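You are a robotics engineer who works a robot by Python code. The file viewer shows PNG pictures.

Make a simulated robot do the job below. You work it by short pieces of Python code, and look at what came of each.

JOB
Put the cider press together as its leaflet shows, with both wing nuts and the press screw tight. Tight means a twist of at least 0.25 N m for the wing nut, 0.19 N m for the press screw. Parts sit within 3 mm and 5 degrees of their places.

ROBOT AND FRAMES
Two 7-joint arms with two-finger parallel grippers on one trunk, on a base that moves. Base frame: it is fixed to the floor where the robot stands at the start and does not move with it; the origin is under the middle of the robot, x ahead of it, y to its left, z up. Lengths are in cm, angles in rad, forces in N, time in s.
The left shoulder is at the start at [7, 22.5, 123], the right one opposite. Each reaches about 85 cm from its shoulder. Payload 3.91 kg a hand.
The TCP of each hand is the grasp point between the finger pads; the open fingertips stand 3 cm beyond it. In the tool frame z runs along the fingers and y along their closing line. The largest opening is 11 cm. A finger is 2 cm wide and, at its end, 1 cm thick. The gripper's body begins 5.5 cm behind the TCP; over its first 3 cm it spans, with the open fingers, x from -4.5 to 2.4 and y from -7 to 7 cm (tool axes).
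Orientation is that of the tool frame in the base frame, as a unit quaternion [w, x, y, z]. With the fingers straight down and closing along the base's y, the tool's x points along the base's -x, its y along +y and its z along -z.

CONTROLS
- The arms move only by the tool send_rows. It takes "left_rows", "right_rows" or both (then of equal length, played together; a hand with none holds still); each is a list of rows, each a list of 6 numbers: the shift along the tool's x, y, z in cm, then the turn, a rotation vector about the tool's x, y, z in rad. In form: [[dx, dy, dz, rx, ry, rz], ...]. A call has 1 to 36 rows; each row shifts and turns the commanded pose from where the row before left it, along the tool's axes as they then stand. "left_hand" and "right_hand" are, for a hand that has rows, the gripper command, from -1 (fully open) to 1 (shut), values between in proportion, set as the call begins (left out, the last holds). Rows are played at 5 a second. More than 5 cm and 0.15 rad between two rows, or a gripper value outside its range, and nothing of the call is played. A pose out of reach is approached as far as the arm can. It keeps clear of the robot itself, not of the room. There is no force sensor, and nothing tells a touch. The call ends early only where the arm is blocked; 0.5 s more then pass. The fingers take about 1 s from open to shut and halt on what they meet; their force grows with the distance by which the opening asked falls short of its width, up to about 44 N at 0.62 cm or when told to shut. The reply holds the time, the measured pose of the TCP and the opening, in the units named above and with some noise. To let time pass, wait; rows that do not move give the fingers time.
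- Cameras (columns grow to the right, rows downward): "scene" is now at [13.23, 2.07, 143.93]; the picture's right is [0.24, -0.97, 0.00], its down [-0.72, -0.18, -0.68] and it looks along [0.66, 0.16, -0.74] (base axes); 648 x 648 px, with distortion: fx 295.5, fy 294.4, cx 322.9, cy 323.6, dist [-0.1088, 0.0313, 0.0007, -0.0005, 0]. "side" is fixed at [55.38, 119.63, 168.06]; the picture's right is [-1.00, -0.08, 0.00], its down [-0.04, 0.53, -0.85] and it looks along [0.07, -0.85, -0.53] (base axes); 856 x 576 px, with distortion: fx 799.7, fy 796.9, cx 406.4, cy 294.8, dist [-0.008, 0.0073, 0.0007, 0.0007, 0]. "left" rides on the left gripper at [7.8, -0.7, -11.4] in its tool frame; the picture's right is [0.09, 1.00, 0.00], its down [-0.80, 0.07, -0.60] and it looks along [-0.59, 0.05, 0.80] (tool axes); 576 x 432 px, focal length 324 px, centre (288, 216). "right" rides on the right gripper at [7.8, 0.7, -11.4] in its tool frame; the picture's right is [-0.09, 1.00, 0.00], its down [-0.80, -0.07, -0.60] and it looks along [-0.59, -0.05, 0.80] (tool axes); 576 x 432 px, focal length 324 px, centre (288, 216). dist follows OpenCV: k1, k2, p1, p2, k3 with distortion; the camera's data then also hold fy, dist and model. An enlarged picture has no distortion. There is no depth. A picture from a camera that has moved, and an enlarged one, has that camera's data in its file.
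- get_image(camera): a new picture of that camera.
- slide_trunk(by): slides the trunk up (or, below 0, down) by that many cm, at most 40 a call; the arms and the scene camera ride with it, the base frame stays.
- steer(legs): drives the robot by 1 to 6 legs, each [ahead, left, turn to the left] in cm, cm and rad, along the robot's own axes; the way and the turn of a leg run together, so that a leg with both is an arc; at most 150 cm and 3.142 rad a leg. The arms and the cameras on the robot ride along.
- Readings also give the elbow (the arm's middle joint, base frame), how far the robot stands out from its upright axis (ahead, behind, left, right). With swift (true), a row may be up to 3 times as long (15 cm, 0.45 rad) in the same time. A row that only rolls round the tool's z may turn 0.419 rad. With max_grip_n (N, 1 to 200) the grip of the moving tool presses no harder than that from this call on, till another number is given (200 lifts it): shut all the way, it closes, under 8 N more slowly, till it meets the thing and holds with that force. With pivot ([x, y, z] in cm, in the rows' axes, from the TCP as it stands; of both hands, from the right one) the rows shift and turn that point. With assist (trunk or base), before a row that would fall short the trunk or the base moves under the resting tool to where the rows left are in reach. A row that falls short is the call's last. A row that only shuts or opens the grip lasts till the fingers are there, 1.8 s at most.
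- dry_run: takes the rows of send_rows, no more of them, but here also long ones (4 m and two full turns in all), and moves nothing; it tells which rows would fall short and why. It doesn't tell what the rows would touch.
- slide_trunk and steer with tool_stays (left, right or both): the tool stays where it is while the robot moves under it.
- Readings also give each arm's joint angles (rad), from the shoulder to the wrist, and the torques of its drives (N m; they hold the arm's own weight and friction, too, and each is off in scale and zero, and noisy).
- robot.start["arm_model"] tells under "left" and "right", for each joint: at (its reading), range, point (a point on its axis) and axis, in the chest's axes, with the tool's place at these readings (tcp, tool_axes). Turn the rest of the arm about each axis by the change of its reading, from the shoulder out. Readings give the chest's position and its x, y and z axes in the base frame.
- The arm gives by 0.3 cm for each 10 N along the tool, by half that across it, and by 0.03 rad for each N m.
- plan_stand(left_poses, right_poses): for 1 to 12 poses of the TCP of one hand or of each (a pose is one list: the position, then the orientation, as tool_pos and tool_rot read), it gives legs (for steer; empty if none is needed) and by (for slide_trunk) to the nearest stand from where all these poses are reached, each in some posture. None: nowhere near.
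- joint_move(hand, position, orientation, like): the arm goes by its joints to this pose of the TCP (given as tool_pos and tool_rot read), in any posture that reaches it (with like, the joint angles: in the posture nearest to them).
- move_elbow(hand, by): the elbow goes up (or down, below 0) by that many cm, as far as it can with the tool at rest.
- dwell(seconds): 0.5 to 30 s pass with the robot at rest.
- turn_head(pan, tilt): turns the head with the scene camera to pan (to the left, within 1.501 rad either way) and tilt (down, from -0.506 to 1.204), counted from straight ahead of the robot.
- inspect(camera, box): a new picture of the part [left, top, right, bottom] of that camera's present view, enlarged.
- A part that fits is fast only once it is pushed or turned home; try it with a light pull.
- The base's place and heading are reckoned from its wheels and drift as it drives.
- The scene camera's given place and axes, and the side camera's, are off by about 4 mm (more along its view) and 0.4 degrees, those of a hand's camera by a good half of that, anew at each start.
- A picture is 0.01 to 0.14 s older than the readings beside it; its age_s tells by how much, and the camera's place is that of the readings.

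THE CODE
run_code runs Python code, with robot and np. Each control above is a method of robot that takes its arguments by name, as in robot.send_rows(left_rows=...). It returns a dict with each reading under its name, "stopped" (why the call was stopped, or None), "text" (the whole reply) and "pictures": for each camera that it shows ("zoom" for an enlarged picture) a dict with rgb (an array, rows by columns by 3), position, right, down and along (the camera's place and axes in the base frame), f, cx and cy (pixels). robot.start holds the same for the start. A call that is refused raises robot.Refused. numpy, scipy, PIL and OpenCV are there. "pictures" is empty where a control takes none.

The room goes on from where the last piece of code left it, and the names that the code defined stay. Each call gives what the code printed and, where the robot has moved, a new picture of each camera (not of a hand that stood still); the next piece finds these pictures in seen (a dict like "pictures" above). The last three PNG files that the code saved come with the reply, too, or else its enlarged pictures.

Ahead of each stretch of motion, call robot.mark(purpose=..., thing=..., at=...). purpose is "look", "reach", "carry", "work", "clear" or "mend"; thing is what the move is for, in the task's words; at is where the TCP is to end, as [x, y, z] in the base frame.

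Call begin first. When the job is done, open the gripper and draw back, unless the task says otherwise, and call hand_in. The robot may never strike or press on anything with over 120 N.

Request:
begin()

```text
The code runs in /workdir/runs/start0.
t: 0.0
left_tool_pos: [38.3, 32.0, 124.0]
left_tool_rot: [-0.001, 0.0, 1.0, -0.001]
left_finger_gap: 10.99
left_joint angles: [0.026, 2.539, 0.335, 1.934, -1.388, 1.005, 2.201]
left_joint torques: [9.94, 4.76, 3.12, -7.33, -0.04, 0.02, 0.02]
left_elbow: [7.86, 39.0, 148.05]
right_tool_pos: [30.72, -1.05, 112.36]
right_tool_rot: [-0.001, -0.001, 1.0, -0.001]
right_finger_gap: 11.0
right_joint angles: [2.161, 0.333, -1.515, 2.142, -1.461, 0.599, -2.854]
right_joint torques: [10.98, 2.04, 5.88, -3.64, -0.02, 0.11, -0.07]
right_elbow: [31.07, -30.46, 139.14]
trunk travel left (down, up): [-72.5, 21.5]
robot x, y, heading: [-0.12, -0.23, 0.005]
stands out: [43.5, 26.5, 46.9, 36.3]
chest position: [0.37, 0.28, 122.88]
chest axes: [[1.0, 0.0, -0.003], [0.0, 1.0, -0.0011], [0.003, 0.0011, 1.0]]
head pan, tilt: [0.241, 0.826]
at 0 s; pictures: scene, right, left, side
```

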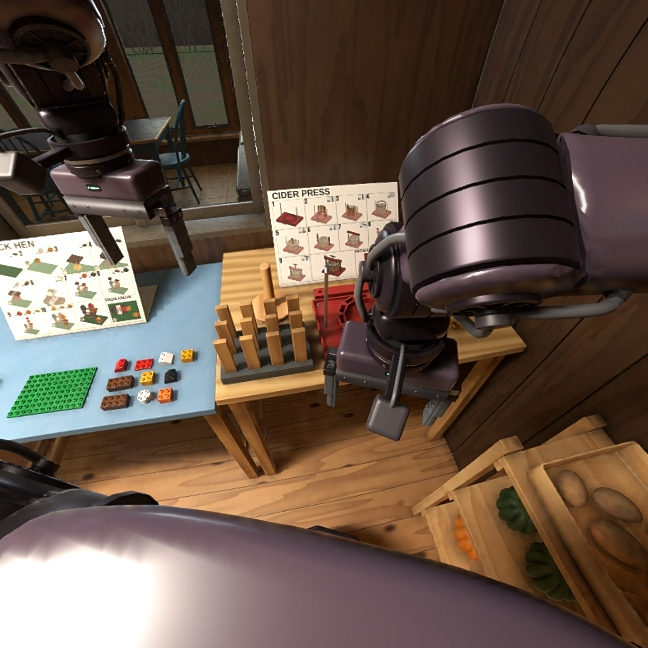

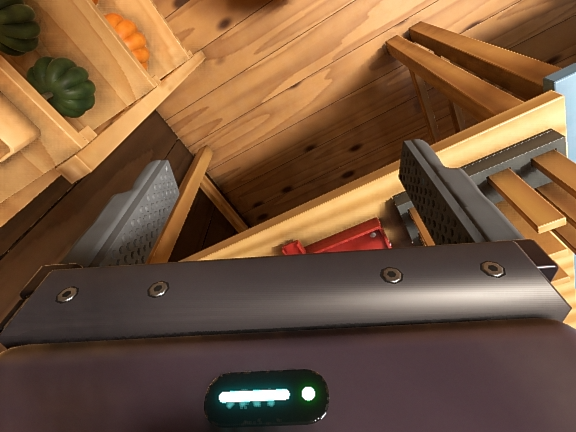

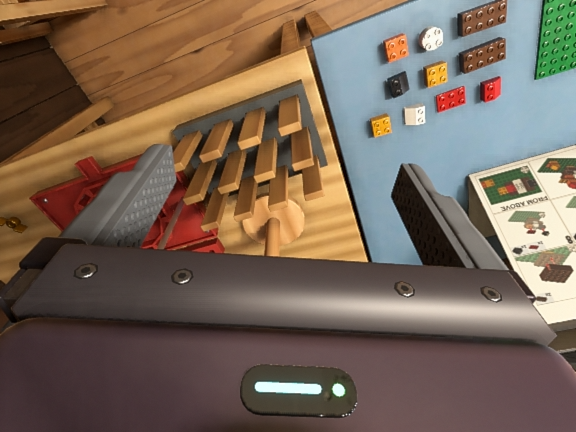

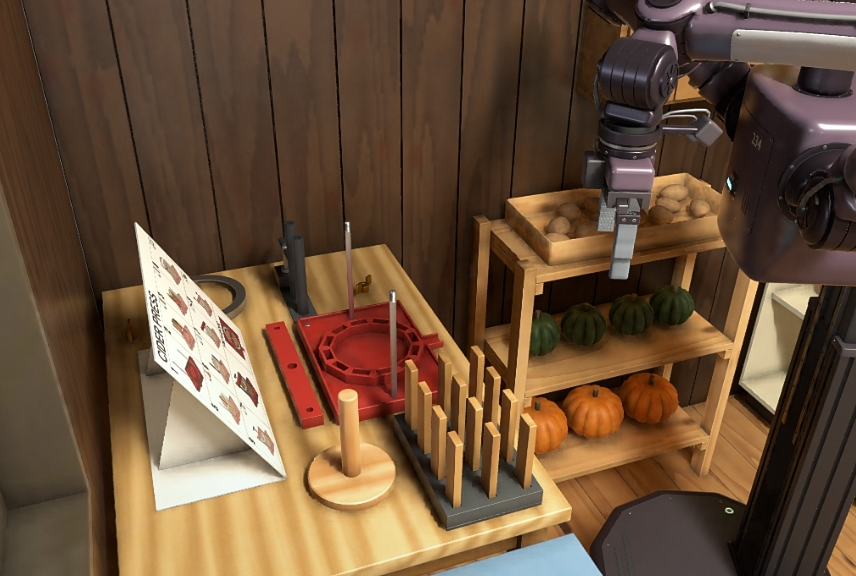

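```python
print(robot.start.keys())
print(robot.start['arm_model'])
r=robot.inspect(camera='scene',box=[262,175,412,295])
from PIL import Image
Image.fromarray(r['pictures']['zoom']['rgb']).save('a.png')
print({k:v for k,v in r['pictures']['zoom'].items() if k!='rgb'}, r['pictures']['zoom']['rgb'].shape)
r=robot.inspect(camera='side',box=[240,200,470,440])
Image.fromarray(r['pictures']['zoom']['rgb']).save('b.png')
r=robot.inspect(camera='side',box=[110,210,300,500])
Image.fromarray(r['pictures']['zoom']['rgb']).save('c.png')
print({k:{kk:vv for kk,vv in v.items() if kk!='rgb'} for k,v in robot.start['pictures'].items()})
```

```text
dict_keys(['stopped', 'text', 't', 'left_tool_pos', 'left_tool_rot', 'left_finger_gap', 'left_joint angles', 'left_joint torques', 'left_elbow', 'right_tool_pos', 'right_tool_rot', 'right_finger_gap', 'right_joint angles', 'right_joint torques', 'right_elbow', 'trunk travel left (down, up)', 'robot x, y, heading', 'stands out', 'chest position', 'chest axes', 'head pan, tilt', 'pictures', 'arm_model'])
{'left': {'at': [0.02566, 2.53963, 0.33458, 1.93382, -1.38684, 1.00514, 2.20069], 'range': [[-1.15192, 2.96706], [-0.40143, 2.56563], [-2.56563, 2.56563], [0.03491, 2.51327], [-1.46608, 1.46608], [-2.00713, 2.00713], [-3.00197, 3.00197]], 'point': [[6.63, 15.37, 0.06], [6.63, 22.37, 0.06], [6.42, 27.46, 7.48], [7.8, 38.79, 25.22], [33.67, 26.71, 24.23], [37.42, 31.84, 20.24], [37.45, 31.84, 14.74]], 'axis': [[0.0, -1.0, -0.0011], [0.9996, 0.0, 0.0286], [0.0236, -0.5654, -0.8245], [0.3435, 0.7791, -0.5244], [-0.3114, -0.4323, -0.8463], [-0.8083, 0.5888, -0.0034], [-0.005, -0.001, 1.0]], 'slides': [False, False, False, False, False, False, False], 'tcp': [37.52, 31.85, 1.24], 'tool_axes': [[-1.0, -0.0002, -0.005], [-0.0002, 1.0, 0.001], [0.005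, 0.001, -1.0]]}, 'right': {'at': [2.16054, 0.33318, -1.51442, 2.14134, -1.45997, 0.59935, -2.85379], 'range': [[-1.15192, 2.96706], [-0.40143, 2.56563], [-2.56563, 2.56563], [0.03491, 2.51327], [-1.46608, 1.46608], [-2.00713, 2.00713], [-3.00197, 3.00197]], 'point': [[6.63, -15.63, 0.02], [6.63, -22.63, 0.01], [13.68, -25.58, 4.76], [30.62, -30.58, 16.3], [25.87, -2.44, 14.84], [29.96, -1.23, 8.67], [29.99, -1.23, 3.17]], 'axis': [[0.0, -1.0, -0.0011], [0.5587, 0.0009, -0.8294], [0.7837, -0.3277, 0.5276], [-0.5731, -0.0541, 0.8177], [0.7889, 0.2337, 0.5684], [-0.2838, 0.9589, -0.0003], [0.0051, 0.0012, -1.0]], 'slides': [False, False, False, False, False, False, False], 'tcp': [30.06, -1.21, -10.33], 'tool_axes': [[-1.0, 0.0, -0.0051], [0.0, 1.0, 0.0012], [0.0051, 0.0012, -1.0]]}}
{'position': array([ 13.23,   2.07, 143.93]), 'right': array([ 2.382e-01, -9.712e-01,  3.000e-04]), 'down': array([-0.7156, -0.1758, -0.676 ]), 'along': array([ 0.6566,  0.1608, -0.7369]), 'f': 1231.0, 'cx': 261.9, 'cy': 706.7, 'age_s': 0.045} (648, 648, 3)
{'scene': {'position': array([ 13.23,   2.07, 143.93]), 'right': array([ 2.382e-01, -9.712e-01,  3.000e-04]), 'down': array([-0.7156, -0.1758, -0.676 ]), 'along': array([ 0.6566,  0.1608, -0.7369]), 'f': 295.5, 'cx': 322.9, 'cy': 323.6, 'fy': 294.4, 'dist': array([-0.1088,  0.0313,  0.0007, -0.0005,  0.    ]), 'model': 'radial', 'age_s': 0.045}, 'right': {'position': array([ 23.08,  -0.29, 123.79]), 'right': array([ 8.90e-02,  9.96e-01, -3.00e-04]), 'down': array([ 0.801 , -0.0714,  0.5944]), 'along': array([ 0.592 , -0.0532, -0.8042]), 'f': 323.9, 'cx': 288.0, 'cy': 216.0, 'age_s': 0.038}, 'left': {'position': array([ 30.53,  31.47, 135.33]), 'right': array([-0.0892,  0.996 , -0.0012]), 'down': array([0.8012, 0.0725, 0.594 ]), 'along': array([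 0.5917,  0.0521, -0.8044]), 'f': 323.9, 'cx': 288.0, 'cy': 216.0, 'age_s': 0.022}, 'side': {'position': array([ 55.38, 119.63, 168.06]), 'right': array([-0.9966, -0.0827,  0.    ]), 'down': array([-0.0437,  0.5262, -0.8492]), 'along': array([ 0.0702, -0.8463, -0.528 ]), 'f': 799.7, 'cx': 406.4, 'cy': 294.8, 'fy': 796.9, 'dist': array([-0.008 ,  0.0073,  0.0007,  0.0007,  0.    ]), 'model': 'radial', 'age_s': 0.055}}
at 0 s; pictures: a.png, b.png, c.png
```

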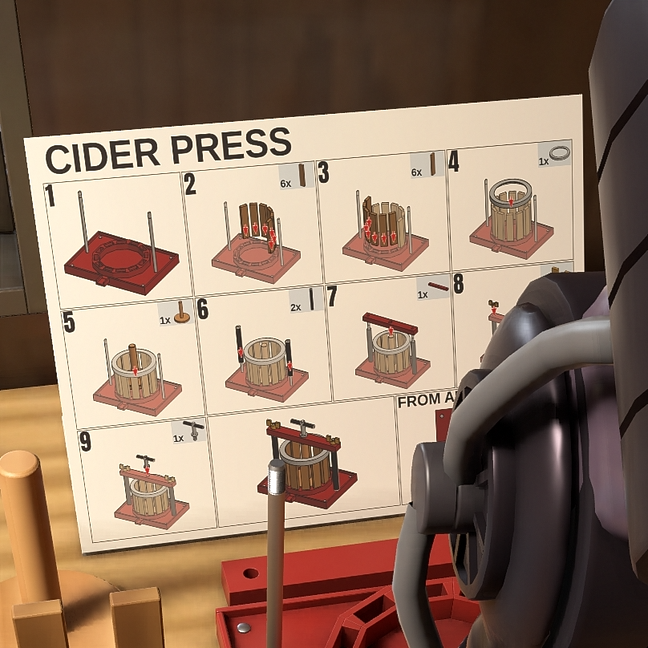

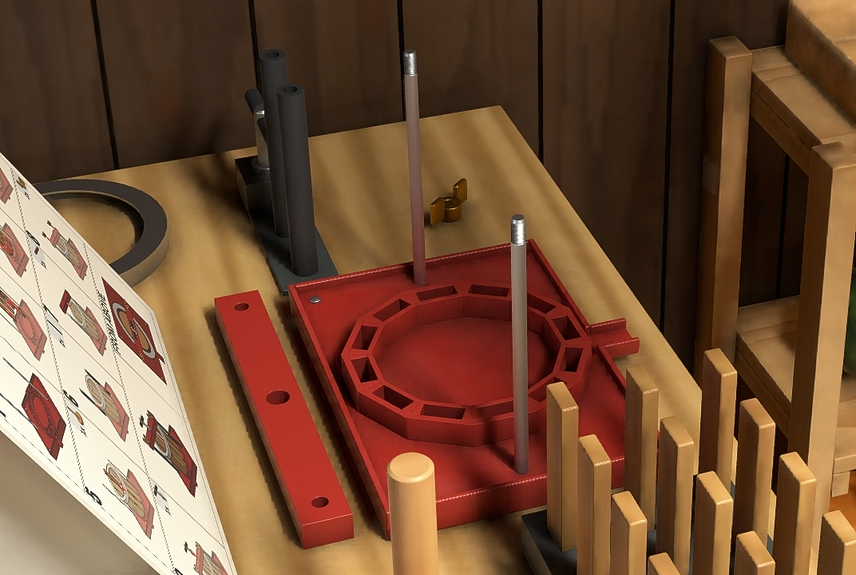

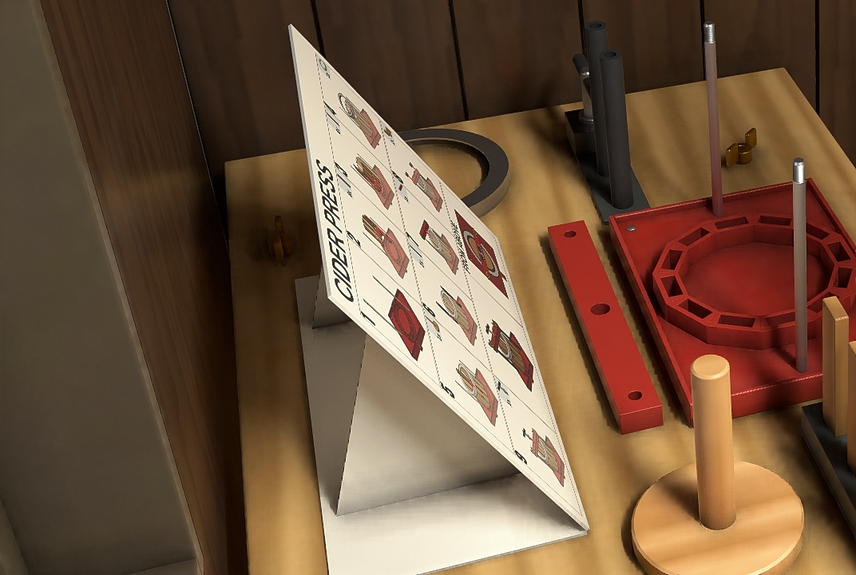

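```python
def zoom(cam,box,name):
    r=robot.inspect(camera=cam,box=list(map(int,box)))
    p=r['pictures']['zoom']
    Image.fromarray(p['rgb']).save(name)
    return p
zoom('scene',[268,188,338,258],'a.png')
zoom('scene',[330,188,400,258],'b.png')
zoom('scene',[274,228,374,298],'c.png')
```

```text
at 0 s; pictures: a.png, b.png, c.png
```

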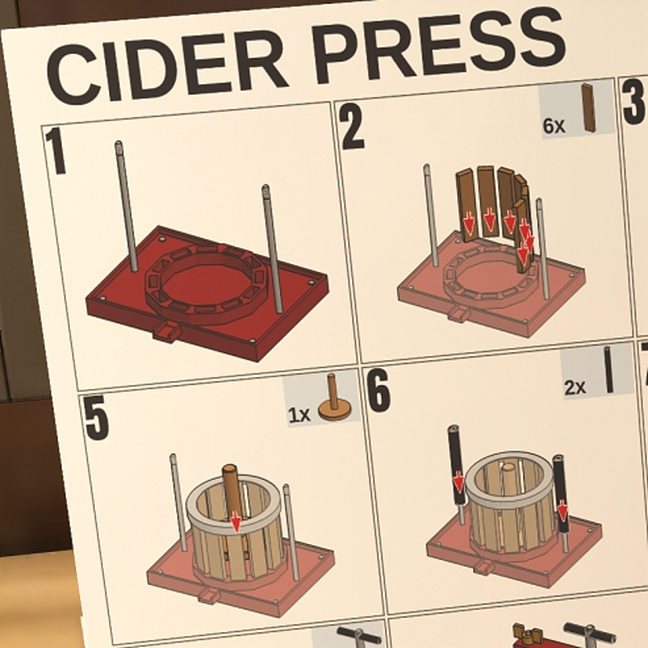

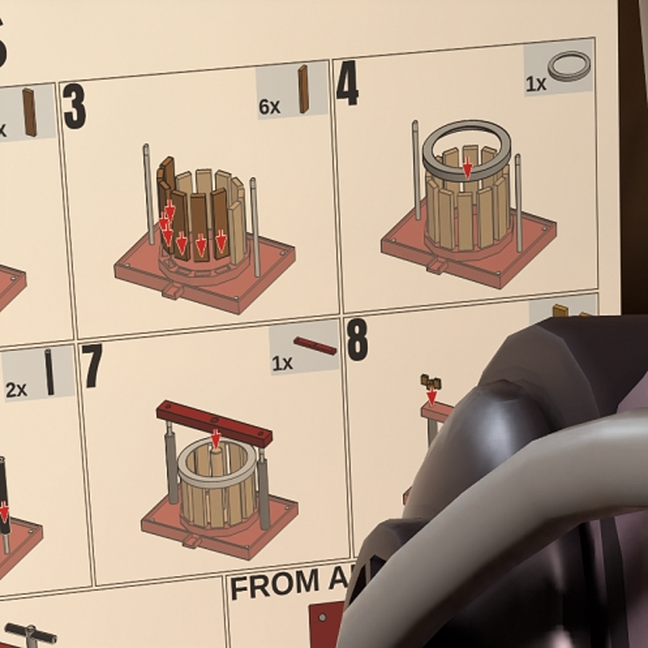

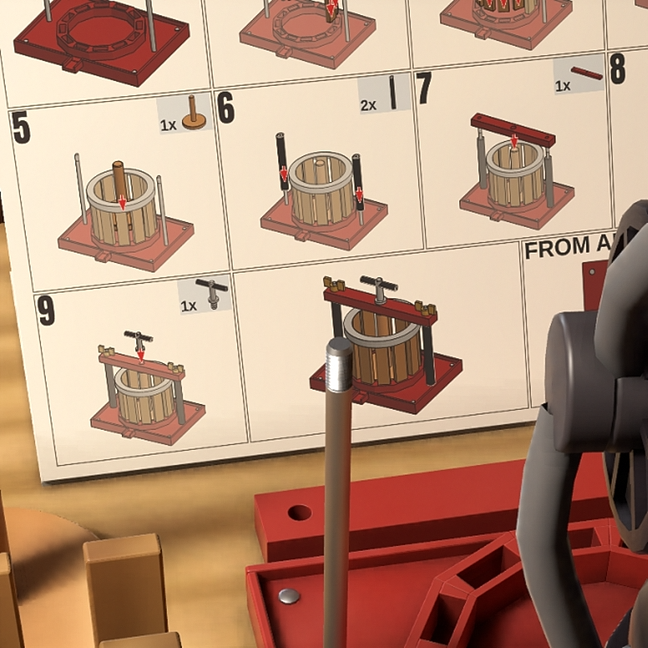

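```python
import cv2, json
from scipy.spatial.transform import Rotation as Rot
from scipy.optimize import least_squares
np.set_printoptions(precision=3,suppress=True,linewidth=160)
def camR(p): 
    R=np.array([p['right'],p['down'],p['along']],float)
    u,s,vt=np.linalg.svd(R); return u@vt
def ray(p,uv):
    uv=np.array(uv,float).reshape(-1,2)
    f=p['f']; fy=p.get('fy',f)
    if 'dist' in p:
        K=np.array([[f,0,p['cx']],[0,fy,p['cy']],[0,0,1]])
        n=cv2.undistortPointsIter(uv.reshape(-1,1,2),K,np.array(p['dist'],float),None,None,(3,50,1e-9)).reshape(-1,2)
    else:
        n=np.c_[(uv[:,0]-p['cx'])/f,(uv[:,1]-p['cy'])/fy]
    d=np.c_[n,np.ones(len(n))]@camR(p)
    d/=np.linalg.norm(d,axis=1)[:,None]
    return d if len(d)>1 else d[0]
def proj(p,X):
    X=np.array(X,float); one=X.ndim==1; X=X.reshape(-1,3)
    c=(X-p['position'])@camR(p).T
    x=c[:,0]/c[:,2]; y=c[:,1]/c[:,2]
    if 'dist' in p:
        k1,k2,p1,p2,k3=p['dist']; r2=x*x+y*y; s=1+k1*r2+k2*r2*r2+k3*r2**3
        x,y=x*s+2*p1*x*y+p2*(r2+2*x*x), y*s+p1*(r2+2*y*y)+2*p2*x*y
    o=np.c_[p['f']*x+p['cx'],p.get('fy',p['f'])*y+p['cy']]
    return o[0] if one else o
def onz(p,uv,z):
    d=ray(p,uv); o=np.array(p['position'],float)
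    if d.ndim==1: return o+d*(z-o[2])/d[2]
    return o+d*((z-o[2])/d[:,2])[:,None]
def tri(obs):
    A=np.zeros((3,3));b=np.zeros(3)
    for p,uv in obs:
        d=ray(p,uv);M=np.eye(3)-np.outer(d,d);A+=M;b+=M@p['position']
    X=np.linalg.solve(A,b)
    return X,[float(np.linalg.norm(np.cross(X-p['position'],ray(p,uv)))) for p,uv in obs]
Z={}
Z['s_rack']=zoom('scene',[205,255,335,385],'a.png')
Z['d_rack']=zoom('side',[370,330,560,540],'b.png')
Z['l_rack']=zoom('left',[160,70,340,260],'c.png')
```

```text
at 0 s; pictures: a.png, b.png, c.png
```

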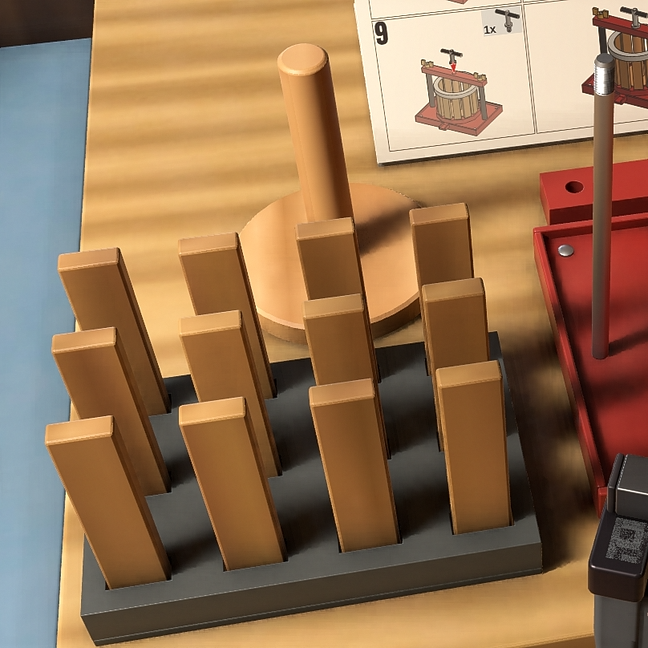

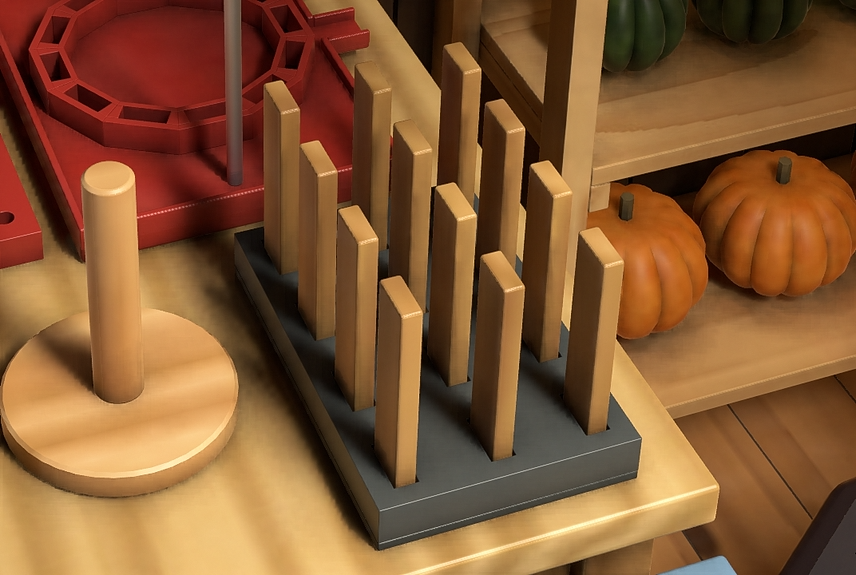

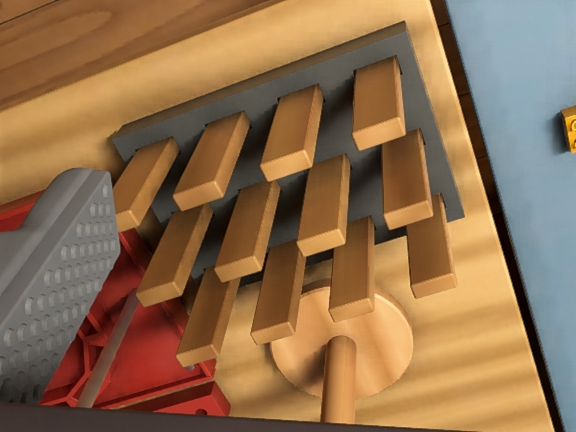

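```python
S=[[(80,431),(212,411),(342,391),(469,373)],[(83,338),(211,322),(333,305),(453,289)],[(89,259),(208,243),(326,228),(439,214)]]
D=[[(600,246),(550,177),(504,115),(461,57)],[(501,270),(455,200),(411,136),(372,75)],[(400,297),(357,224),(318,157),(281,96)]]
L=[[(380,132),(288,165),(198,195),None],[(408,212),(321,238),(240,266),(161,293)],[(433,285),(352,308),(274,332),(198,355)]]
for i in range(3):
  for j in range(4):
    o=[(Z['s_rack'],S[i][j]),(Z['d_rack'],D[i][j])]
    a=tri(o)
    if L[i][j]: o.append((Z['l_rack'],L[i][j]))
    b=tri(o)
    print(i,j,a[0],np.round(a[1],2),b[0],np.round(b[1],2))
Z['d_base']=zoom('side',[290,285,450,425],'a.png')
Z['d_far']=zoom('side',[250,205,400,325],'b.png')
Z['d_hoop']=zoom('side',[95,255,265,375],'c.png')
```

```text
0 0 [46.012 33.261 94.81 ] [0.49 0.49] [46.066 33.216 94.826] [0.43 0.56 0.14]
0 1 [48.379 28.033 94.928] [0.47 0.47] [48.448 28.022 94.962] [0.4  0.55 0.15]
0 2 [50.769 22.833 94.979] [0.5 0.5] [50.822 22.772 95.021] [0.42 0.58 0.17]
0 3 [53.14  17.612 95.012] [0.48 0.48] [53.14  17.612 95.012] [0.48 0.48]
1 0 [51.029 35.631 94.932] [0.48 0.48] [51.019 35.484 94.905] [0.46 0.52 0.17]
1 1 [53.377 30.292 94.917] [0.49 0.49] [53.35  30.21  94.898] [0.49 0.49 0.1 ]
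1 2 [55.777 25.112 94.953] [0.46 0.46] [55.774 25.088 94.954] [0.45 0.47 0.03]
1 3 [58.081 19.872 95.062] [0.42 0.42] [58.121 19.894 95.092] [0.39 0.46 0.09]
2 0 [55.997 37.878 94.808] [0.47 0.47] [56.044 37.739 94.81 ] [0.39 0.57 0.22]
2 1 [58.355 32.624 94.903] [0.46 0.46] [58.366 32.535 94.903] [0.42 0.5  0.12]
2 2 [60.694 27.326 94.957] [0.46 0.46] [60.723 27.309 94.985] [0.42 0.51 0.09]
2 3 [63.04  22.156 94.992] [0.41 0.41] [63.081 22.116 95.044] [0.34 0.49 0.15]
at 0 s; pictures: a.png, b.png, c.png
```

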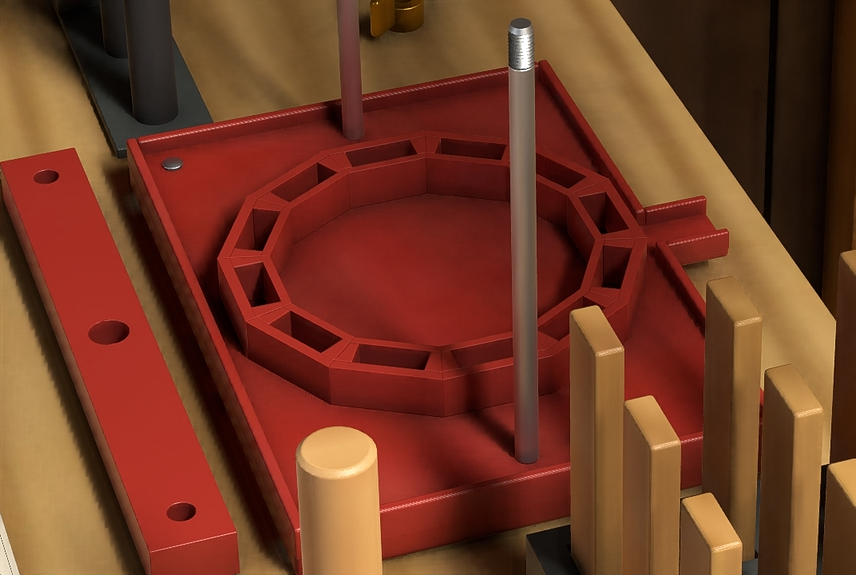

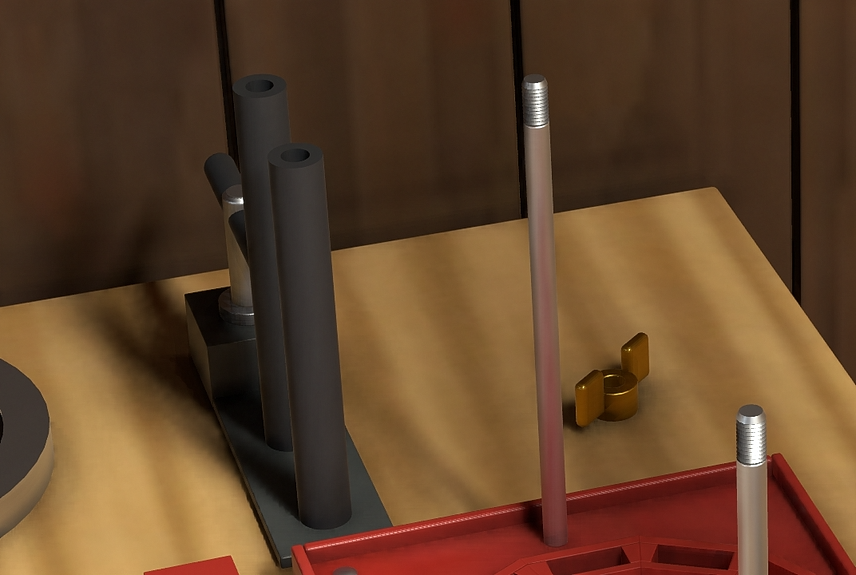

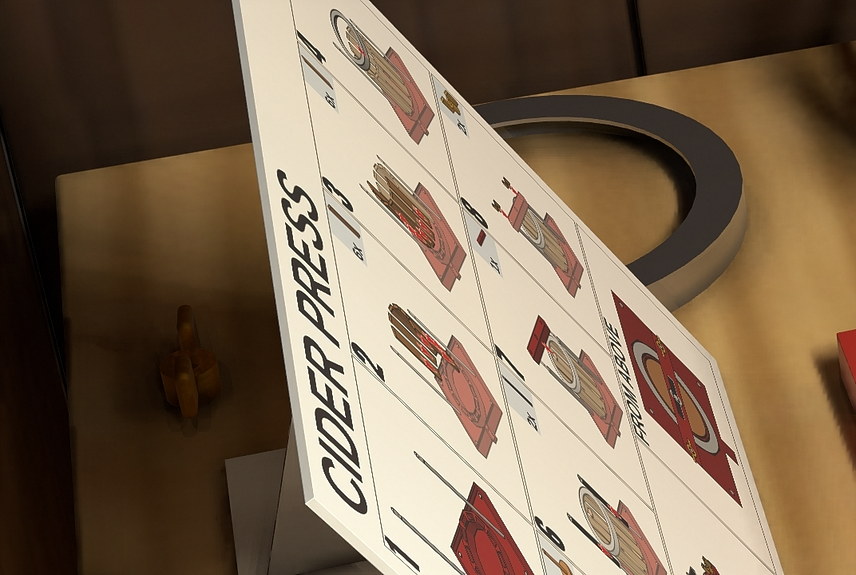

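```python
P0=robot.start['pictures']
sc,sd=P0['scene'],P0['side']
print('table corner',tri([(sc,(215,403)),(sd,(571,507))]))
print('rod L top',tri([(Z['s_rack'],(604,59)),(Z['d_base'],(521,23))]))
print('rod L bot',tri([(Z['s_rack'],(601,353)),(Z['d_base'],(526,456))]))
print('stem top',tri([(Z['s_rack'],(303,58)),(Z['d_rack'],(108,177))]))
print('beam hole',tri([(Z['s_rack'],(574,187)),(Z['d_base'],(181,511))]))
print('rack corner top',tri([(Z['s_rack'],(80,616)),(Z['d_rack'],(641,438))]))
print('rack corner bot',tri([(Z['s_rack'],(96,646)),(Z['d_rack'],(638,477))]))
print('base corner top',tri([(Z['s_rack'],(534,229)),(Z['d_base'],(297,530))]))
zt=82.5
for n,uv in dict(tNL=(571,507),tNR=(386,244),tFR=(103,291),tFL=(120,575),leafFL=(286,478),leafBL=(157,510),leafBR=(138,351)).items(): print(n,onz(sd,uv,zt))
print('nut far',onz(Z['d_hoop'],(190,385),zt+0.5),'nut near',onz(Z['d_far'],(615,400),zt+0.5))
print('sleeves',onz(Z['d_far'],(325,515),zt+.5),onz(Z['d_far'],(290,438),zt+.5))
print('rodR',onz(Z['d_base'],(354,134),zt+1.5))
```

```text
table corner (array([38.568, 35.018, 80.02 ]), [0.32981191926576353, 0.32981191926576997])
rod L top (array([ 66.429,  14.481, 103.437]), [0.34618628790863554, 0.34618628790863804])
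rod L bot (array([66.554, 14.607, 82.687]), [0.5145864011793133, 0.5145864011793029])
stem top (array([71.202, 32.318, 96.904]), [0.42109794084985347, 0.42109794084985686])
beam hole (array([79.921, 19.515, 82.901]), [0.4420072557491648, 0.4420072557491518])
rack corner top (array([43.132, 35.116, 83.38 ]), [0.5791779229727192, 0.5791779229727192])
rack corner bot (array([43.103, 35.1  , 80.515]), [0.6548439629817864, 0.6548439629817804])
base corner top (array([75.017, 20.827, 83.376]), [0.46261853428471056, 0.4626185342847118])
tNL [38.76  37.574 82.5  ]
tNR [ 73.152 -38.854  82.5  ]
tFR [128.743 -13.875  82.5  ]
tFL [98.057 54.3   82.5  ]
leafFL [80.26  35.304 82.5  ]
leafBL [97.136 43.022 82.5  ]
leafBR [113.897   5.911  82.5  ]
nut far [116.838   1.852  83.   ] nut near [ 75.481 -18.439  83.   ]
sleeves [86.121 -8.528 83.   ] [ 88.726 -14.26   83.   ]
rodR [76.205 -6.012 84.   ]
at 0 s; pictures: none, as the robot has not moved
```

```python
th=np.radians(24.4); U=np.array([np.cos(th),np.sin(th),0]); V=np.array([-np.sin(th),np.cos(th),0]); W=np.array([0,0,1.])
def uv(X): X=np.array(X,float); return np.array([X@U,X@V,X[2]])
def xyz(u,v,z): return u*U+v*V+z*W
zt=80.2
for n,q in dict(tNL=(571,507),tNR=(386,244),tFR=(103,291),leafFL=(286,478),leafBL=(157,510),leafBR=(138,351)).items(): print(n,uv(onz(sd,q,zt)))
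print('nut far',uv(onz(Z['d_hoop'],(190,385),zt+0.5)),'nut near',uv(onz(Z['d_far'],(615,400),zt+0.5)))
print('sleeves',uv(onz(Z['d_far'],(325,515),zt+.5)),uv(onz(Z['d_far'],(290,438),zt+.5)))
print('rodR',uv(onz(Z['d_base'],(354,134),82.2)),'rodL',uv(onz(Z['d_base'],(526,456),82.2)))
print('hoop', uv(onz(Z['d_hoop'],(742,185),81.5)), uv(onz(Z['d_hoop'],(570,97),81.5)))
print('shelf leg R',uv(onz(sd,(702,474),0)),onz(sd,(702,474),0))
print('shelf leg scene',uv(onz(sc,(415,511),0)))
print('table legs scene',uv(onz(sc,(271,473),0)),uv(onz(sc,(433,440),0)),uv(onz(sc,(252,476),0)))
print('shelf post top',uv(tri([(sc,(505,452)),(sd,(522,264))])[0]),tri([(sc,(505,452)),(sd,(522,264))]))
print('leaf top L',uv(tri([(sc,(267,191)),(sd,(157,362))])[0]),tri([(sc,(267,191)),(sd,(157,362))]))
print('leaf top R',uv(tri([(sc,(398,182)),(sd,(135,223))])[0]),tri([(sc,(398,182)),(sd,(135,223))]))
for q in [(590,545),(620,505),(660,491),(700,493)]: print('base',onz(sd,q,25),onz(sd,q,15))
zoom('side',[540,0,856,576],'a.png')
zoom('side',[540,380,856,576],'b.png')
```

```text
tNL [49.502 16.382 80.2  ]
tNR [ 49.243 -69.68   80.2  ]
tFR [111.826 -69.903  80.2  ]
leafFL [87.349 -3.345 80.2  ]
leafBL [106.404  -3.287  80.2  ]
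leafBR [106.336 -45.102  80.2  ]
nut far [107.365 -50.167  80.7  ] nut near [ 60.075 -51.599  80.7  ]
sleeves [ 74.232 -46.843  80.7  ] [ 74.236 -53.309  80.7  ]
rodR [ 66.21 -39.59  82.2 ] rodL [ 66.307 -14.085  82.2  ]
hoop [ 83.995 -56.618  81.5  ] [ 89.932 -66.679  81.5  ]
shelf leg R [-38.967 -45.677   0.   ] [-16.617 -57.695   0.   ]
shelf leg scene [ 27.266 -46.754   0.   ]
table legs scene [55.035 12.757  0.   ] [ 55.292 -67.209   0.   ] [55.149 21.499  0.   ]
shelf post top [ 25.726 -45.736  82.498] (array([ 42.322, -31.024,  82.498]), [0.8748846284280165, 0.8748846284280224])
leaf top L [102.43   -3.018 106.755] (array([ 94.528,  39.565, 106.755]), [0.5270762196127109, 0.527076219612724])
leaf top R [102.426 -44.78  106.853] (array([111.777,   1.532, 106.853]), [0.34219505221636826, 0.34219505221640256])
base [24.368 -6.411 25.   ] [ 22.2   -15.222  15.   ]
base [ 15.913 -19.176  25.   ] [ 13.154 -28.878  15.   ]
base [  5.584 -24.583  25.   ] [  2.103 -34.664  15.   ]
base [ -3.947 -24.711  25.   ] [ -8.094 -34.801  15.   ]
at 0 s; pictures: a.png, b.png
```

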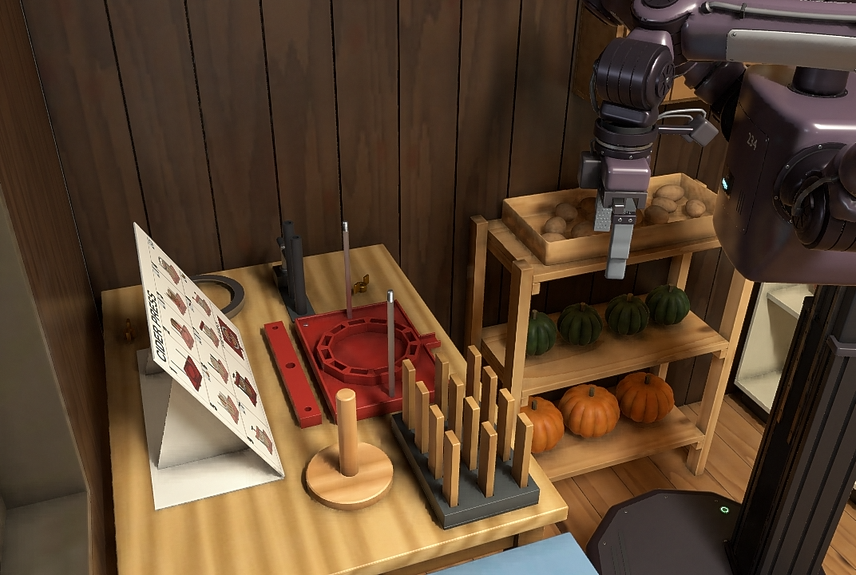

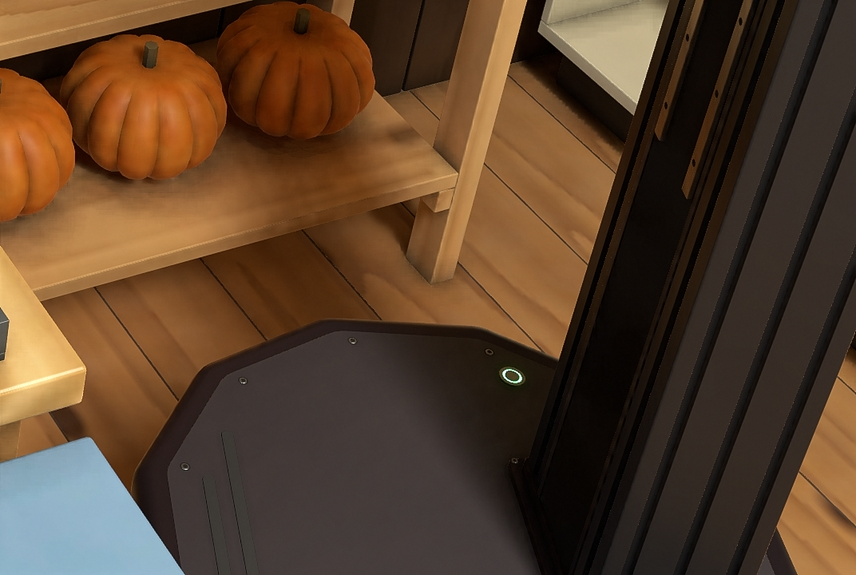

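```python
AM=robot.start['arm_model']
def fk(side,q,allpts=False):
    m=AM[side]; R=np.eye(3); t=np.zeros(3); pts=[];axs=[]
    for i in range(7):
        p=R@np.array(m['point'][i])+t; a=R@np.array(m['axis'][i]); a/=np.linalg.norm(a)
        pts.append(p);axs.append(a)
        Ri=Rot.from_rotvec(a*(q[i]-m['at'][i])).as_matrix()
        R=Ri@R; t=Ri@(t-p)+p
    T=R@np.array(m['tcp'])+t; Rt=R@np.array(m['tool_axes']).T
    return (T,Rt,np.array(pts),np.array(axs)) if allpts else (T,Rt)
def ik(side,p,Rt,q0,it=150,margin=0.05):
    rg=np.array(AM[side]['range']); q=np.array(q0,float)
    for k in range(it):
        T,R,pts,axs=fk(side,q,True)
        e=np.r_[(p-T)/30,Rot.from_matrix(Rt@R.T).as_rotvec()]
        if np.linalg.norm(e)<1e-4: break
        J=np.r_[np.cross(axs,T-pts).T/30,axs.T]
        w=np.ones(7)
        for _ in range(2):
            Jw=J*w
            dq=w*(Jw.T@np.linalg.solve(Jw@Jw.T+1e-3*np.eye(6),e))
            w=np.where(((q<=rg[:,0]+margin+1e-6)&(dq<0))|((q>=rg[:,1]-margin-1e-6)&(dq>0)),0,w)
        n=np.abs(dq).max()
        if n>0.2: dq*=0.2/n
        q=np.clip(q+dq,rg[:,0]+margin,rg[:,1]-margin)
    return q,np.linalg.norm(e)
def Rdown(psi):  # tool x at angle psi (deg) from axis 1, fingers down
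    a=np.radians(psi); x=np.array([np.cos(a),np.sin(a),0]); z=np.array([0,0,-1.]); return np.c_[x,np.cross(z,x),z]
for s in ['left','right']:
    T,R,pts,axs=fk(s,AM[s]['at'],True)
    print(s,pts)
    best=0
    for q4 in np.linspace(0.035,2.5,12):
        q=np.array(AM[s]['at']);q[3]=q4
        pts=fk(s,q,True)[2]; print(round(q4,2),round(np.linalg.norm(pts[5]-pts[1]),1),end='; ')
    print()
r=robot.get_image(camera='left'); print(r.keys()); print(r['text'])
zoom('scene',[30,140,210,290],'a.png')
zoom('side',[560,100,720,290],'b.png')
zoom('scene',[310,290,480,450],'c.png')
```

```text
left [[ 6.63 15.37  0.06]
 [ 6.63 22.37  0.06]
 [ 6.42 27.46  7.48]
 [ 7.8  38.79 25.22]
 [33.67 26.71 24.23]
 [37.42 31.84 20.24]
 [37.45 31.84 14.74]]
0.04 60.4; 0.26 60.3; 0.48 59.5; 0.71 58.0; 0.93 55.8; 1.16 52.9; 1.38 49.3; 1.6 45.1; 1.83 40.4; 2.05 35.2; 2.28 29.7; 2.5 23.8; 
right [[  6.63 -15.63   0.02]
 [  6.63 -22.63   0.01]
 [ 13.68 -25.58   4.76]
 [ 30.62 -30.58  16.3 ]
 [ 25.87  -2.44  14.84]
 [ 29.96  -1.23   8.67]
 [ 29.99  -1.23   3.17]]
0.04 59.9; 0.26 59.8; 0.48 59.0; 0.71 57.5; 0.93 55.3; 1.16 52.4; 1.38 48.9; 1.6 44.8; 1.83 40.1; 2.05 35.0; 2.28 29.5; 2.5 23.7; 
dict_keys(['stopped', 'text', 'taken', 'pictures'])
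taken
at 0 s; pictures: a.png, b.png, c.png
```

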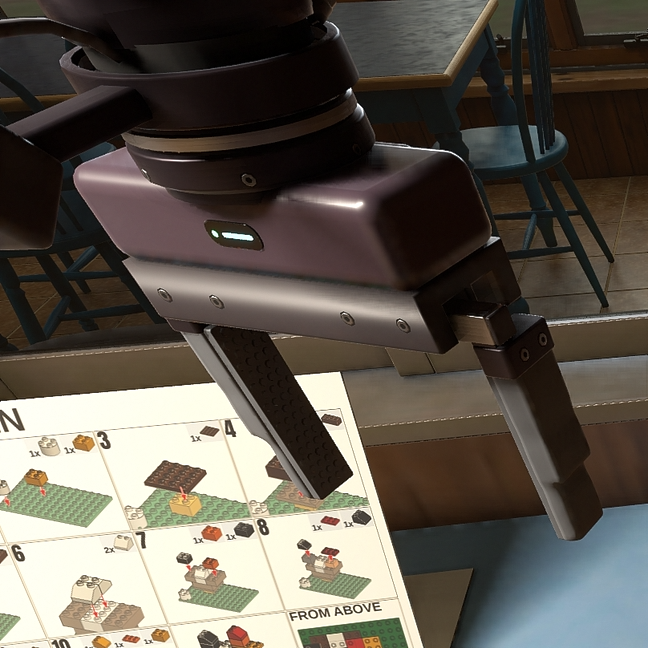

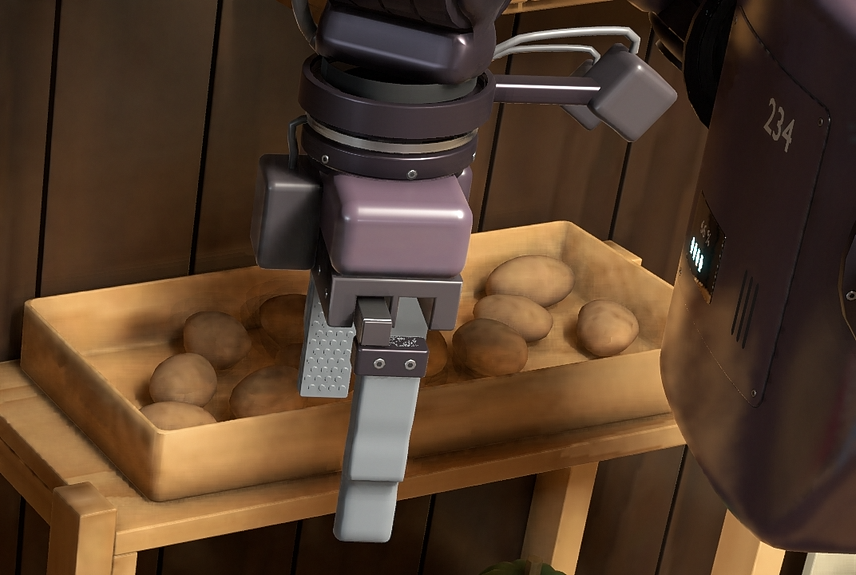

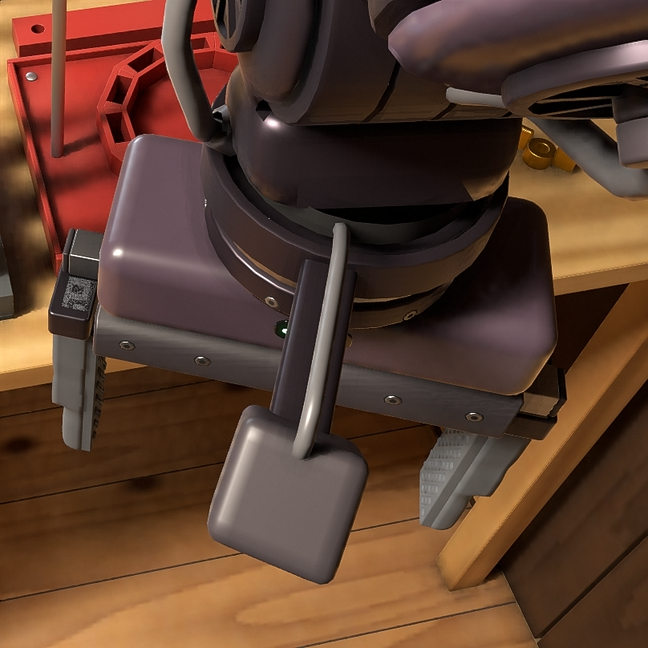

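```python
def Rt(psi,tilt=None):
    return Rdown(psi+np.degrees(th))
def chest_of(u0,v0,hd,z):  # hd: heading in base frame, deg
    return xyz(u0,v0,z),Rot.from_euler('z',hd,degrees=True).as_matrix()
rng=np.random.default_rng(0)
def best_margin(side,p,R,ch,q0,skip7=True):
    c,Rc=ch; rg=np.array(AM[side]['range'])
    for mg in [0.4,0.25,0.12,0.03]:
        q,e=ik(side,Rc.T@(p-c),Rc.T@R,q0,margin=mg,it=80)
        if e<2e-3: return mg,q
    return -1,q
C=np.array([66.2,-26.8])
q0=np.array(AM['left']['at']); q0[6]=0.5
for (u0,v0,hd,z) in [(14,-15,0,123),(14,-15,0,133),(16,-15,0,138),(16,-15,0,143),(12,-15,-15,135)]:
    ch=chest_of(u0,v0,hd,z); print('stand',u0,v0,hd,z)
    for nm,(u,v) in dict(nearL=(55.6,11.2),nearR=(55.6,-5.9),farL=(66.6,11.2),s45=(71.7,-32.3),s75=(68.2,-34.3),s165=(58.7,-24.8)).items():
        o=[]
        for zz in [96.5,112]:
            mg,q=best_margin('left',xyz(u,v,zz),Rt(90),ch,q0); o.append((mg,np.round(q,2)))
        print('  ',nm,o[0][0],o[0][1],o[1][0],o[1][1])
```

```text
stand 14 -15 0 123
   nearL 0.12 [ 0.46  2.04 -0.74  2.34 -1.12  0.15  0.95] 0.12 [ 0.56  2.31 -0.35  2.31 -1.35  0.66  0.91]
   nearR 0.12 [-0.59  2.29  0.39  2.35 -0.93  0.2   1.63] 0.12 [-0.14  2.29  0.51  2.33 -1.21  0.7   1.56]
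   farL 0.4 [-0.21  2.05 -0.16  1.94 -1.03  0.3   0.89] 0.25 [ 0.05  2.32 -0.13  1.91 -1.22  0.67  0.83]
   s45 -1 [-1.12  2.54  0.99  1.69 -0.99  0.29  1.53] -1 [-1.12  2.54  1.45  1.54 -1.44  0.28  1.4 ]
   s75 -1 [-1.12  2.54  1.02  1.76 -0.98  0.27  1.61] -1 [-1.12  2.54  1.5   1.63 -1.44  0.27  1.5 ]
   s165 -1 [-1.12  2.54  1.05  1.97 -1.12  0.23  1.76] -1 [-0.96  2.54  1.32  1.9  -1.44  0.5   1.7 ]
stand 14 -15 0 133
   nearL 0.25 [ 0.26  1.83 -0.84  2.2  -0.96 -0.11  0.88] 0.12 [ 0.56  2.12 -0.63  2.36 -1.24  0.32  0.96]
   nearR 0.12 [-0.97  2.36  0.39  2.21 -0.75 -0.05  1.58] 0.12 [-0.4   2.27  0.42  2.38 -1.04  0.37  1.63]
   farL 0.4 [-0.68  1.88  0.12  1.82 -0.96  0.1   0.83] 0.4 [-0.08  2.17 -0.2   1.97 -1.07  0.44  0.9 ]
   s45 -1 [-1.12  2.54  0.77  1.75 -0.73  0.22  1.57] -1 [-1.12  2.54  1.12  1.65 -1.14  0.32  1.49]
   s75 -1 [-1.12  2.54  0.8   1.82 -0.74  0.19  1.62] -1 [-1.12  2.54  1.15  1.73 -1.13  0.3   1.58]
   s165 -1 [-1.12  2.54  0.76  2.01 -0.8   0.1   1.73] -1 [-1.12  2.54  1.22  1.94 -1.29  0.3   1.75]
stand 16 -15 0 138
   nearL 0.25 [ 0.18  1.74 -0.93  2.15 -0.84 -0.23  0.82] 0.12 [ 0.94  1.96 -1.06  2.39 -1.35  0.09  0.93]
   nearR 0.03 [-1.12  2.5   0.32  2.17 -0.57 -0.15  1.63] 0.12 [-0.99  1.99  0.94  2.39 -1.34  0.09  1.61]
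   farL 0.25 [-0.89  1.88  0.18  1.82 -0.81  0.03  0.85] 0.4 [-0.09  2.06 -0.26  2.02 -1.04  0.29  0.91]
   s45 -1 [-1.12  2.54  0.68  1.82 -0.63  0.16  1.59] -1 [-1.12  2.54  1.01  1.72 -1.01  0.28  1.56]
   s75 -1 [-1.12  2.54  0.71  1.88 -0.64  0.13  1.64] -1 [-1.12  2.54  1.05  1.8  -1.    0.26  1.64]
   s165 -1 [-1.12  2.54  0.65  2.06 -0.67  0.03  1.73] -1 [-1.12  2.54  1.08  2.03 -1.14  0.22  1.81]
stand 16 -15 0 143
   nearL 0.4 [ 0.23  1.6  -1.06  2.02 -0.79 -0.3   0.74] 0.12 [ 0.68  1.93 -1.06  2.35 -1.13 -0.03  0.91]
   nearR -1 [-1.12  2.54  0.18  2.14 -0.38 -0.15  1.58] 0.12 [-0.8   2.25  0.46  2.36 -0.93  0.02  1.64]
   farL 0.03 [-1.12  2.17  0.05  1.73 -0.41  0.1   1.05] 0.4 [-0.25  1.95 -0.2   1.98 -1.01  0.17  0.89]
   s45 -1 [-1.12  2.54  0.56  1.82 -0.48  0.15  1.57] -1 [-1.12  2.54  0.9   1.76 -0.88  0.24  1.58]
   s75 -1 [-1.12  2.54  0.56  1.86 -0.45  0.14  1.59] -1 [-1.12  2.54  0.93  1.83 -0.88  0.22  1.65]
   s165 -1 [-1.12  2.54  0.54  2.07 -0.55 -0.    1.69] -1 [-1.12  2.54  0.93  2.04 -0.98  0.15  1.8 ]
stand 12 -15 -15 135
   nearL 0.25 [ 1.37  2.14 -1.95  2.15 -1.05 -0.19  0.63] 0.12 [ 1.09  2.36 -1.24  2.35 -1.31  0.22  0.76]
   nearR 0.25 [-0.32  1.58 -0.19  2.23 -1.15 -0.3   1.29] 0.03 [ 0.36  1.93 -0.37  2.46 -1.31  0.22  1.48]
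   farL 0.4 [ 0.33  1.89 -1.09  1.83 -0.79  0.12  0.77] 0.25 [ 0.51  2.2  -0.91  1.99 -1.07  0.37  0.78]
   s45 -1 [-1.12  2.54  0.53  1.61 -0.67  0.3   1.67] -1 [-1.12  2.54  0.93  1.42 -1.23  0.41  1.46]
   s75 -1 [-1.12  2.54  0.58  1.68 -0.69  0.26  1.73] -1 [-1.12  2.54  0.99  1.52 -1.23  0.37  1.57]
   s165 -1 [-1.12  2.54  0.52  1.94 -0.71  0.09  1.87] 0.12 [-0.75  2.45  0.64  2.07 -1.    0.38  1.88]
at 0 s; pictures: none, as the robot has not moved
```

```python
def all_sols(side,p,R,ch,n=14,mg=0.02):
    c,Rc=ch; rg=np.array(AM[side]['range']); out=[]
    for k in range(n):
        q0=rng.uniform(rg[:,0],rg[:,1]); q0[3]=1.5; q0[6]*=0.3
        q,e=ik(side,Rc.T@(p-c),Rc.T@R,q0,margin=mg,it=60)
        if e<2e-3: out.append(q)
    return out
qn={'left':np.array([1.5,0.7,-1.2,1.5,-0.8,0.5,0]),'right':np.array([1.5,0.7,-1.2,1.5,-0.8,0.5,0])}
print(fk('left',qn['left'],True)[2][[3,5]],fk('left',qn['left']))
import time
t0=time.time()
for (u0,v0,hd,z) in [(14,-15,0,123),(14,-15,0,133),(16,-15,0,140),(22,-15,24.4,135),(28,-15,24.4,143)]:
    ch=chest_of(u0,v0,hd,z); print('stand',u0,v0,hd,z)
    for nm,(u,v) in dict(nearL=(55.6,11.2),nearR=(55.6,-5.9),farL=(66.6,11.2),s45=(71.7,-32.3),s165=(58.7,-24.8)).items():
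        o=[]
        for zz in [96.5,112]:
            mg,q=best_margin('left',xyz(u,v,zz),Rt(90),ch,qn['left']); o.append((mg,np.round(q,2)))
        print('  ',nm,o[0][0],o[0][1],o[1][0],o[1][1])
print(time.time()-t0)
```

```text
[[30.778 40.271 -0.824]
 [55.924 17.718  4.584]] (array([59.269,  0.363, -2.391]), array([[ 0.914,  0.367,  0.176],
       [ 0.291, -0.285, -0.913],
       [-0.284,  0.886, -0.367]]))
stand 14 -15 0 123
   nearL 0.12 [ 0.87  1.9  -1.01  2.32 -1.34  0.08  0.91] -1 [ 2.94  0.98 -2.54  2.43 -1.44  0.58  1.54]
   nearR 0.12 [ 2.13  1.14 -2.21  2.32 -1.33  0.08  1.54] 0.03 [ 2.8   1.   -2.37  2.31 -1.43  0.63  1.52]
   farL 0.4 [-0.21  2.03 -0.15  1.94 -1.06  0.29  0.88] -1 [ 2.94  1.19 -2.54  2.2  -1.44  0.37  1.28]
   s45 0.25 [ 1.83  0.11 -2.15  1.04 -1.22  0.5   1.37] 0.12 [ 2.15  0.01 -2.29  0.98 -1.35  0.87  1.27]
   s165 0.25 [ 1.93  0.46 -2.03  1.84 -1.21  0.24  1.77] 0.25 [ 2.4   0.41 -2.11  1.83 -1.21  0.68  1.76]
stand 14 -15 0 133
   nearL 0.25 [ 0.42  1.8  -0.97  2.19 -1.01 -0.13  0.86] 0.12 [ 0.67  2.04 -0.68  2.35 -1.34  0.29  0.94]
   nearR 0.25 [ 1.63  1.13 -2.04  2.17 -1.21 -0.21  1.42] 0.12 [ 2.47  1.08 -2.36  2.36 -1.33  0.29  1.57]
   farL 0.25 [ 1.78  1.48 -2.14  1.78 -1.22 -0.05  0.71] 0.4 [-0.08  2.17 -0.2   1.97 -1.07  0.44  0.9 ]
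   s45 0.25 [ 1.55  0.09 -2.01  0.86 -1.22  0.27  1.25] 0.25 [ 1.97  0.09 -2.22  1.08 -1.22  0.64  1.4 ]
   s165 0.4 [ 1.74  0.4  -2.14  1.73 -1.05  0.08  1.73] 0.25 [ 2.1   0.45 -2.05  1.86 -1.21  0.39  1.79]
stand 16 -15 0 140
   nearL 0.25 [ 0.24  1.68 -1.01  2.1  -0.83 -0.26  0.79] 0.12 [ 0.95  1.93 -1.16  2.37 -1.31  0.02  0.92]
   nearR 0.4 [ 1.4   1.07 -2.04  2.08 -1.05 -0.36  1.35] 0.12 [ 2.02  1.16 -2.15  2.37 -1.34  0.01  1.59]
   farL 0.4 [ 0.96  1.45 -1.49  1.73 -1.06 -0.15  0.67] 0.4 [-0.13  1.99 -0.24  2.   -1.06  0.22  0.89]
   s45 0.4 [ 1.45  0.04 -2.12  0.83 -1.07  0.27  1.32] 0.25 [ 1.8   0.14 -2.1   1.13 -1.22  0.42  1.43]
   s165 0.4 [ 1.5   0.39 -2.07  1.64 -1.05 -0.09  1.67] 0.4 [ 2.01  0.4  -2.16  1.91 -1.06  0.26  1.88]
stand 22 -15 24.4 135
   nearL 0.25 [ 1.44  1.17 -1.9   2.14 -1.22 -0.27  0.93] 0.12 [ 2.39  1.14 -2.36  2.36 -1.34  0.21  1.12]
   nearR 0.4 [ 1.68  0.45 -2.15  2.07 -1.05 -0.15  1.55] 0.12 [ 1.95  0.58 -1.82  2.26 -1.34  0.22  1.66]
   farL 0.25 [ 1.5   0.93 -1.89  1.75 -1.21 -0.1   0.81] 0.12 [ 2.1   0.93 -2.13  1.92 -1.35  0.25  0.93]
   s45 -1 [ 1.22 -0.37 -1.39  0.59 -1.4  -0.42  0.88] -1 [ 1.76 -0.37 -1.78  0.83 -1.44  0.32  1.21]
   s165 0.25 [ 1.53 -0.12 -1.94  1.49 -1.21 -0.01  1.62] 0.25 [ 1.98 -0.08 -1.85  1.69 -1.21  0.37  1.78]
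stand 28 -15 24.4 143
   nearL 0.4 [ 0.81  1.22 -1.54  2.11 -1.06 -0.55  0.74] 0.03 [ 1.54  1.36 -1.76  2.47 -1.44 -0.18  1.1 ]
   nearR 0.4 [ 1.33  0.48 -2.1   2.02 -1.06 -0.46  1.48] 0.12 [ 1.67  0.55 -1.86  2.36 -1.34 -0.11  1.79]
   farL 0.4 [ 1.23  0.99 -1.84  1.8  -1.06 -0.3   0.75] 0.25 [ 1.98  1.04 -2.23  2.11 -1.21  0.02  1.01]
   s45 -1 [ 0.49 -0.37 -0.69  0.91 -0.59 -1.48 -0.21] -1 [ 1.54 -0.37 -1.72  0.94 -1.44  0.06  1.32]
   s165 0.25 [ 1.24 -0.12 -1.94  1.46 -1.21 -0.29  1.59] 0.25 [ 1.77 -0.13 -1.88  1.79 -1.2   0.12  1.91]
4.817314863204956
at 0 s; pictures: none, as the robot has not moved
```

```python
zoom('side',[540,0,760,150],'a.png')
def onv(p,q,v):
    d=ray(p,q);o=np.array(p['position']); return o+d*(v-o@V)/(d@V)
for q in [(580,25),(578,95),(700,100),(620,25)]:
    print(q,uv(onv(sd,q,-73)),uv(onv(sd,q,-60)))
print(uv(onz(sc,(460,470),0)),uv(onz(sd,(733,395),0)))
Image.fromarray(np.clip(sc['rgb'].astype(float)*2,0,255).astype(np.uint8)).save('b.png')
```

```text
(580, 25) [  2.047 -73.    125.412] [ 10.041 -60.    128.898]
(578, 95) [  0.489 -73.    109.3  ] [  8.61  -60.    114.103]
(700, 100) [-34.744 -73.    104.251] [-23.744 -60.    109.466]
(620, 25) [ -8.368 -73.    124.601] [  0.477 -60.    128.153]
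[ 38.925 -73.997   0.   ] [-71.724 -72.756   0.   ]
at 0 s; pictures: a.png, b.png
```

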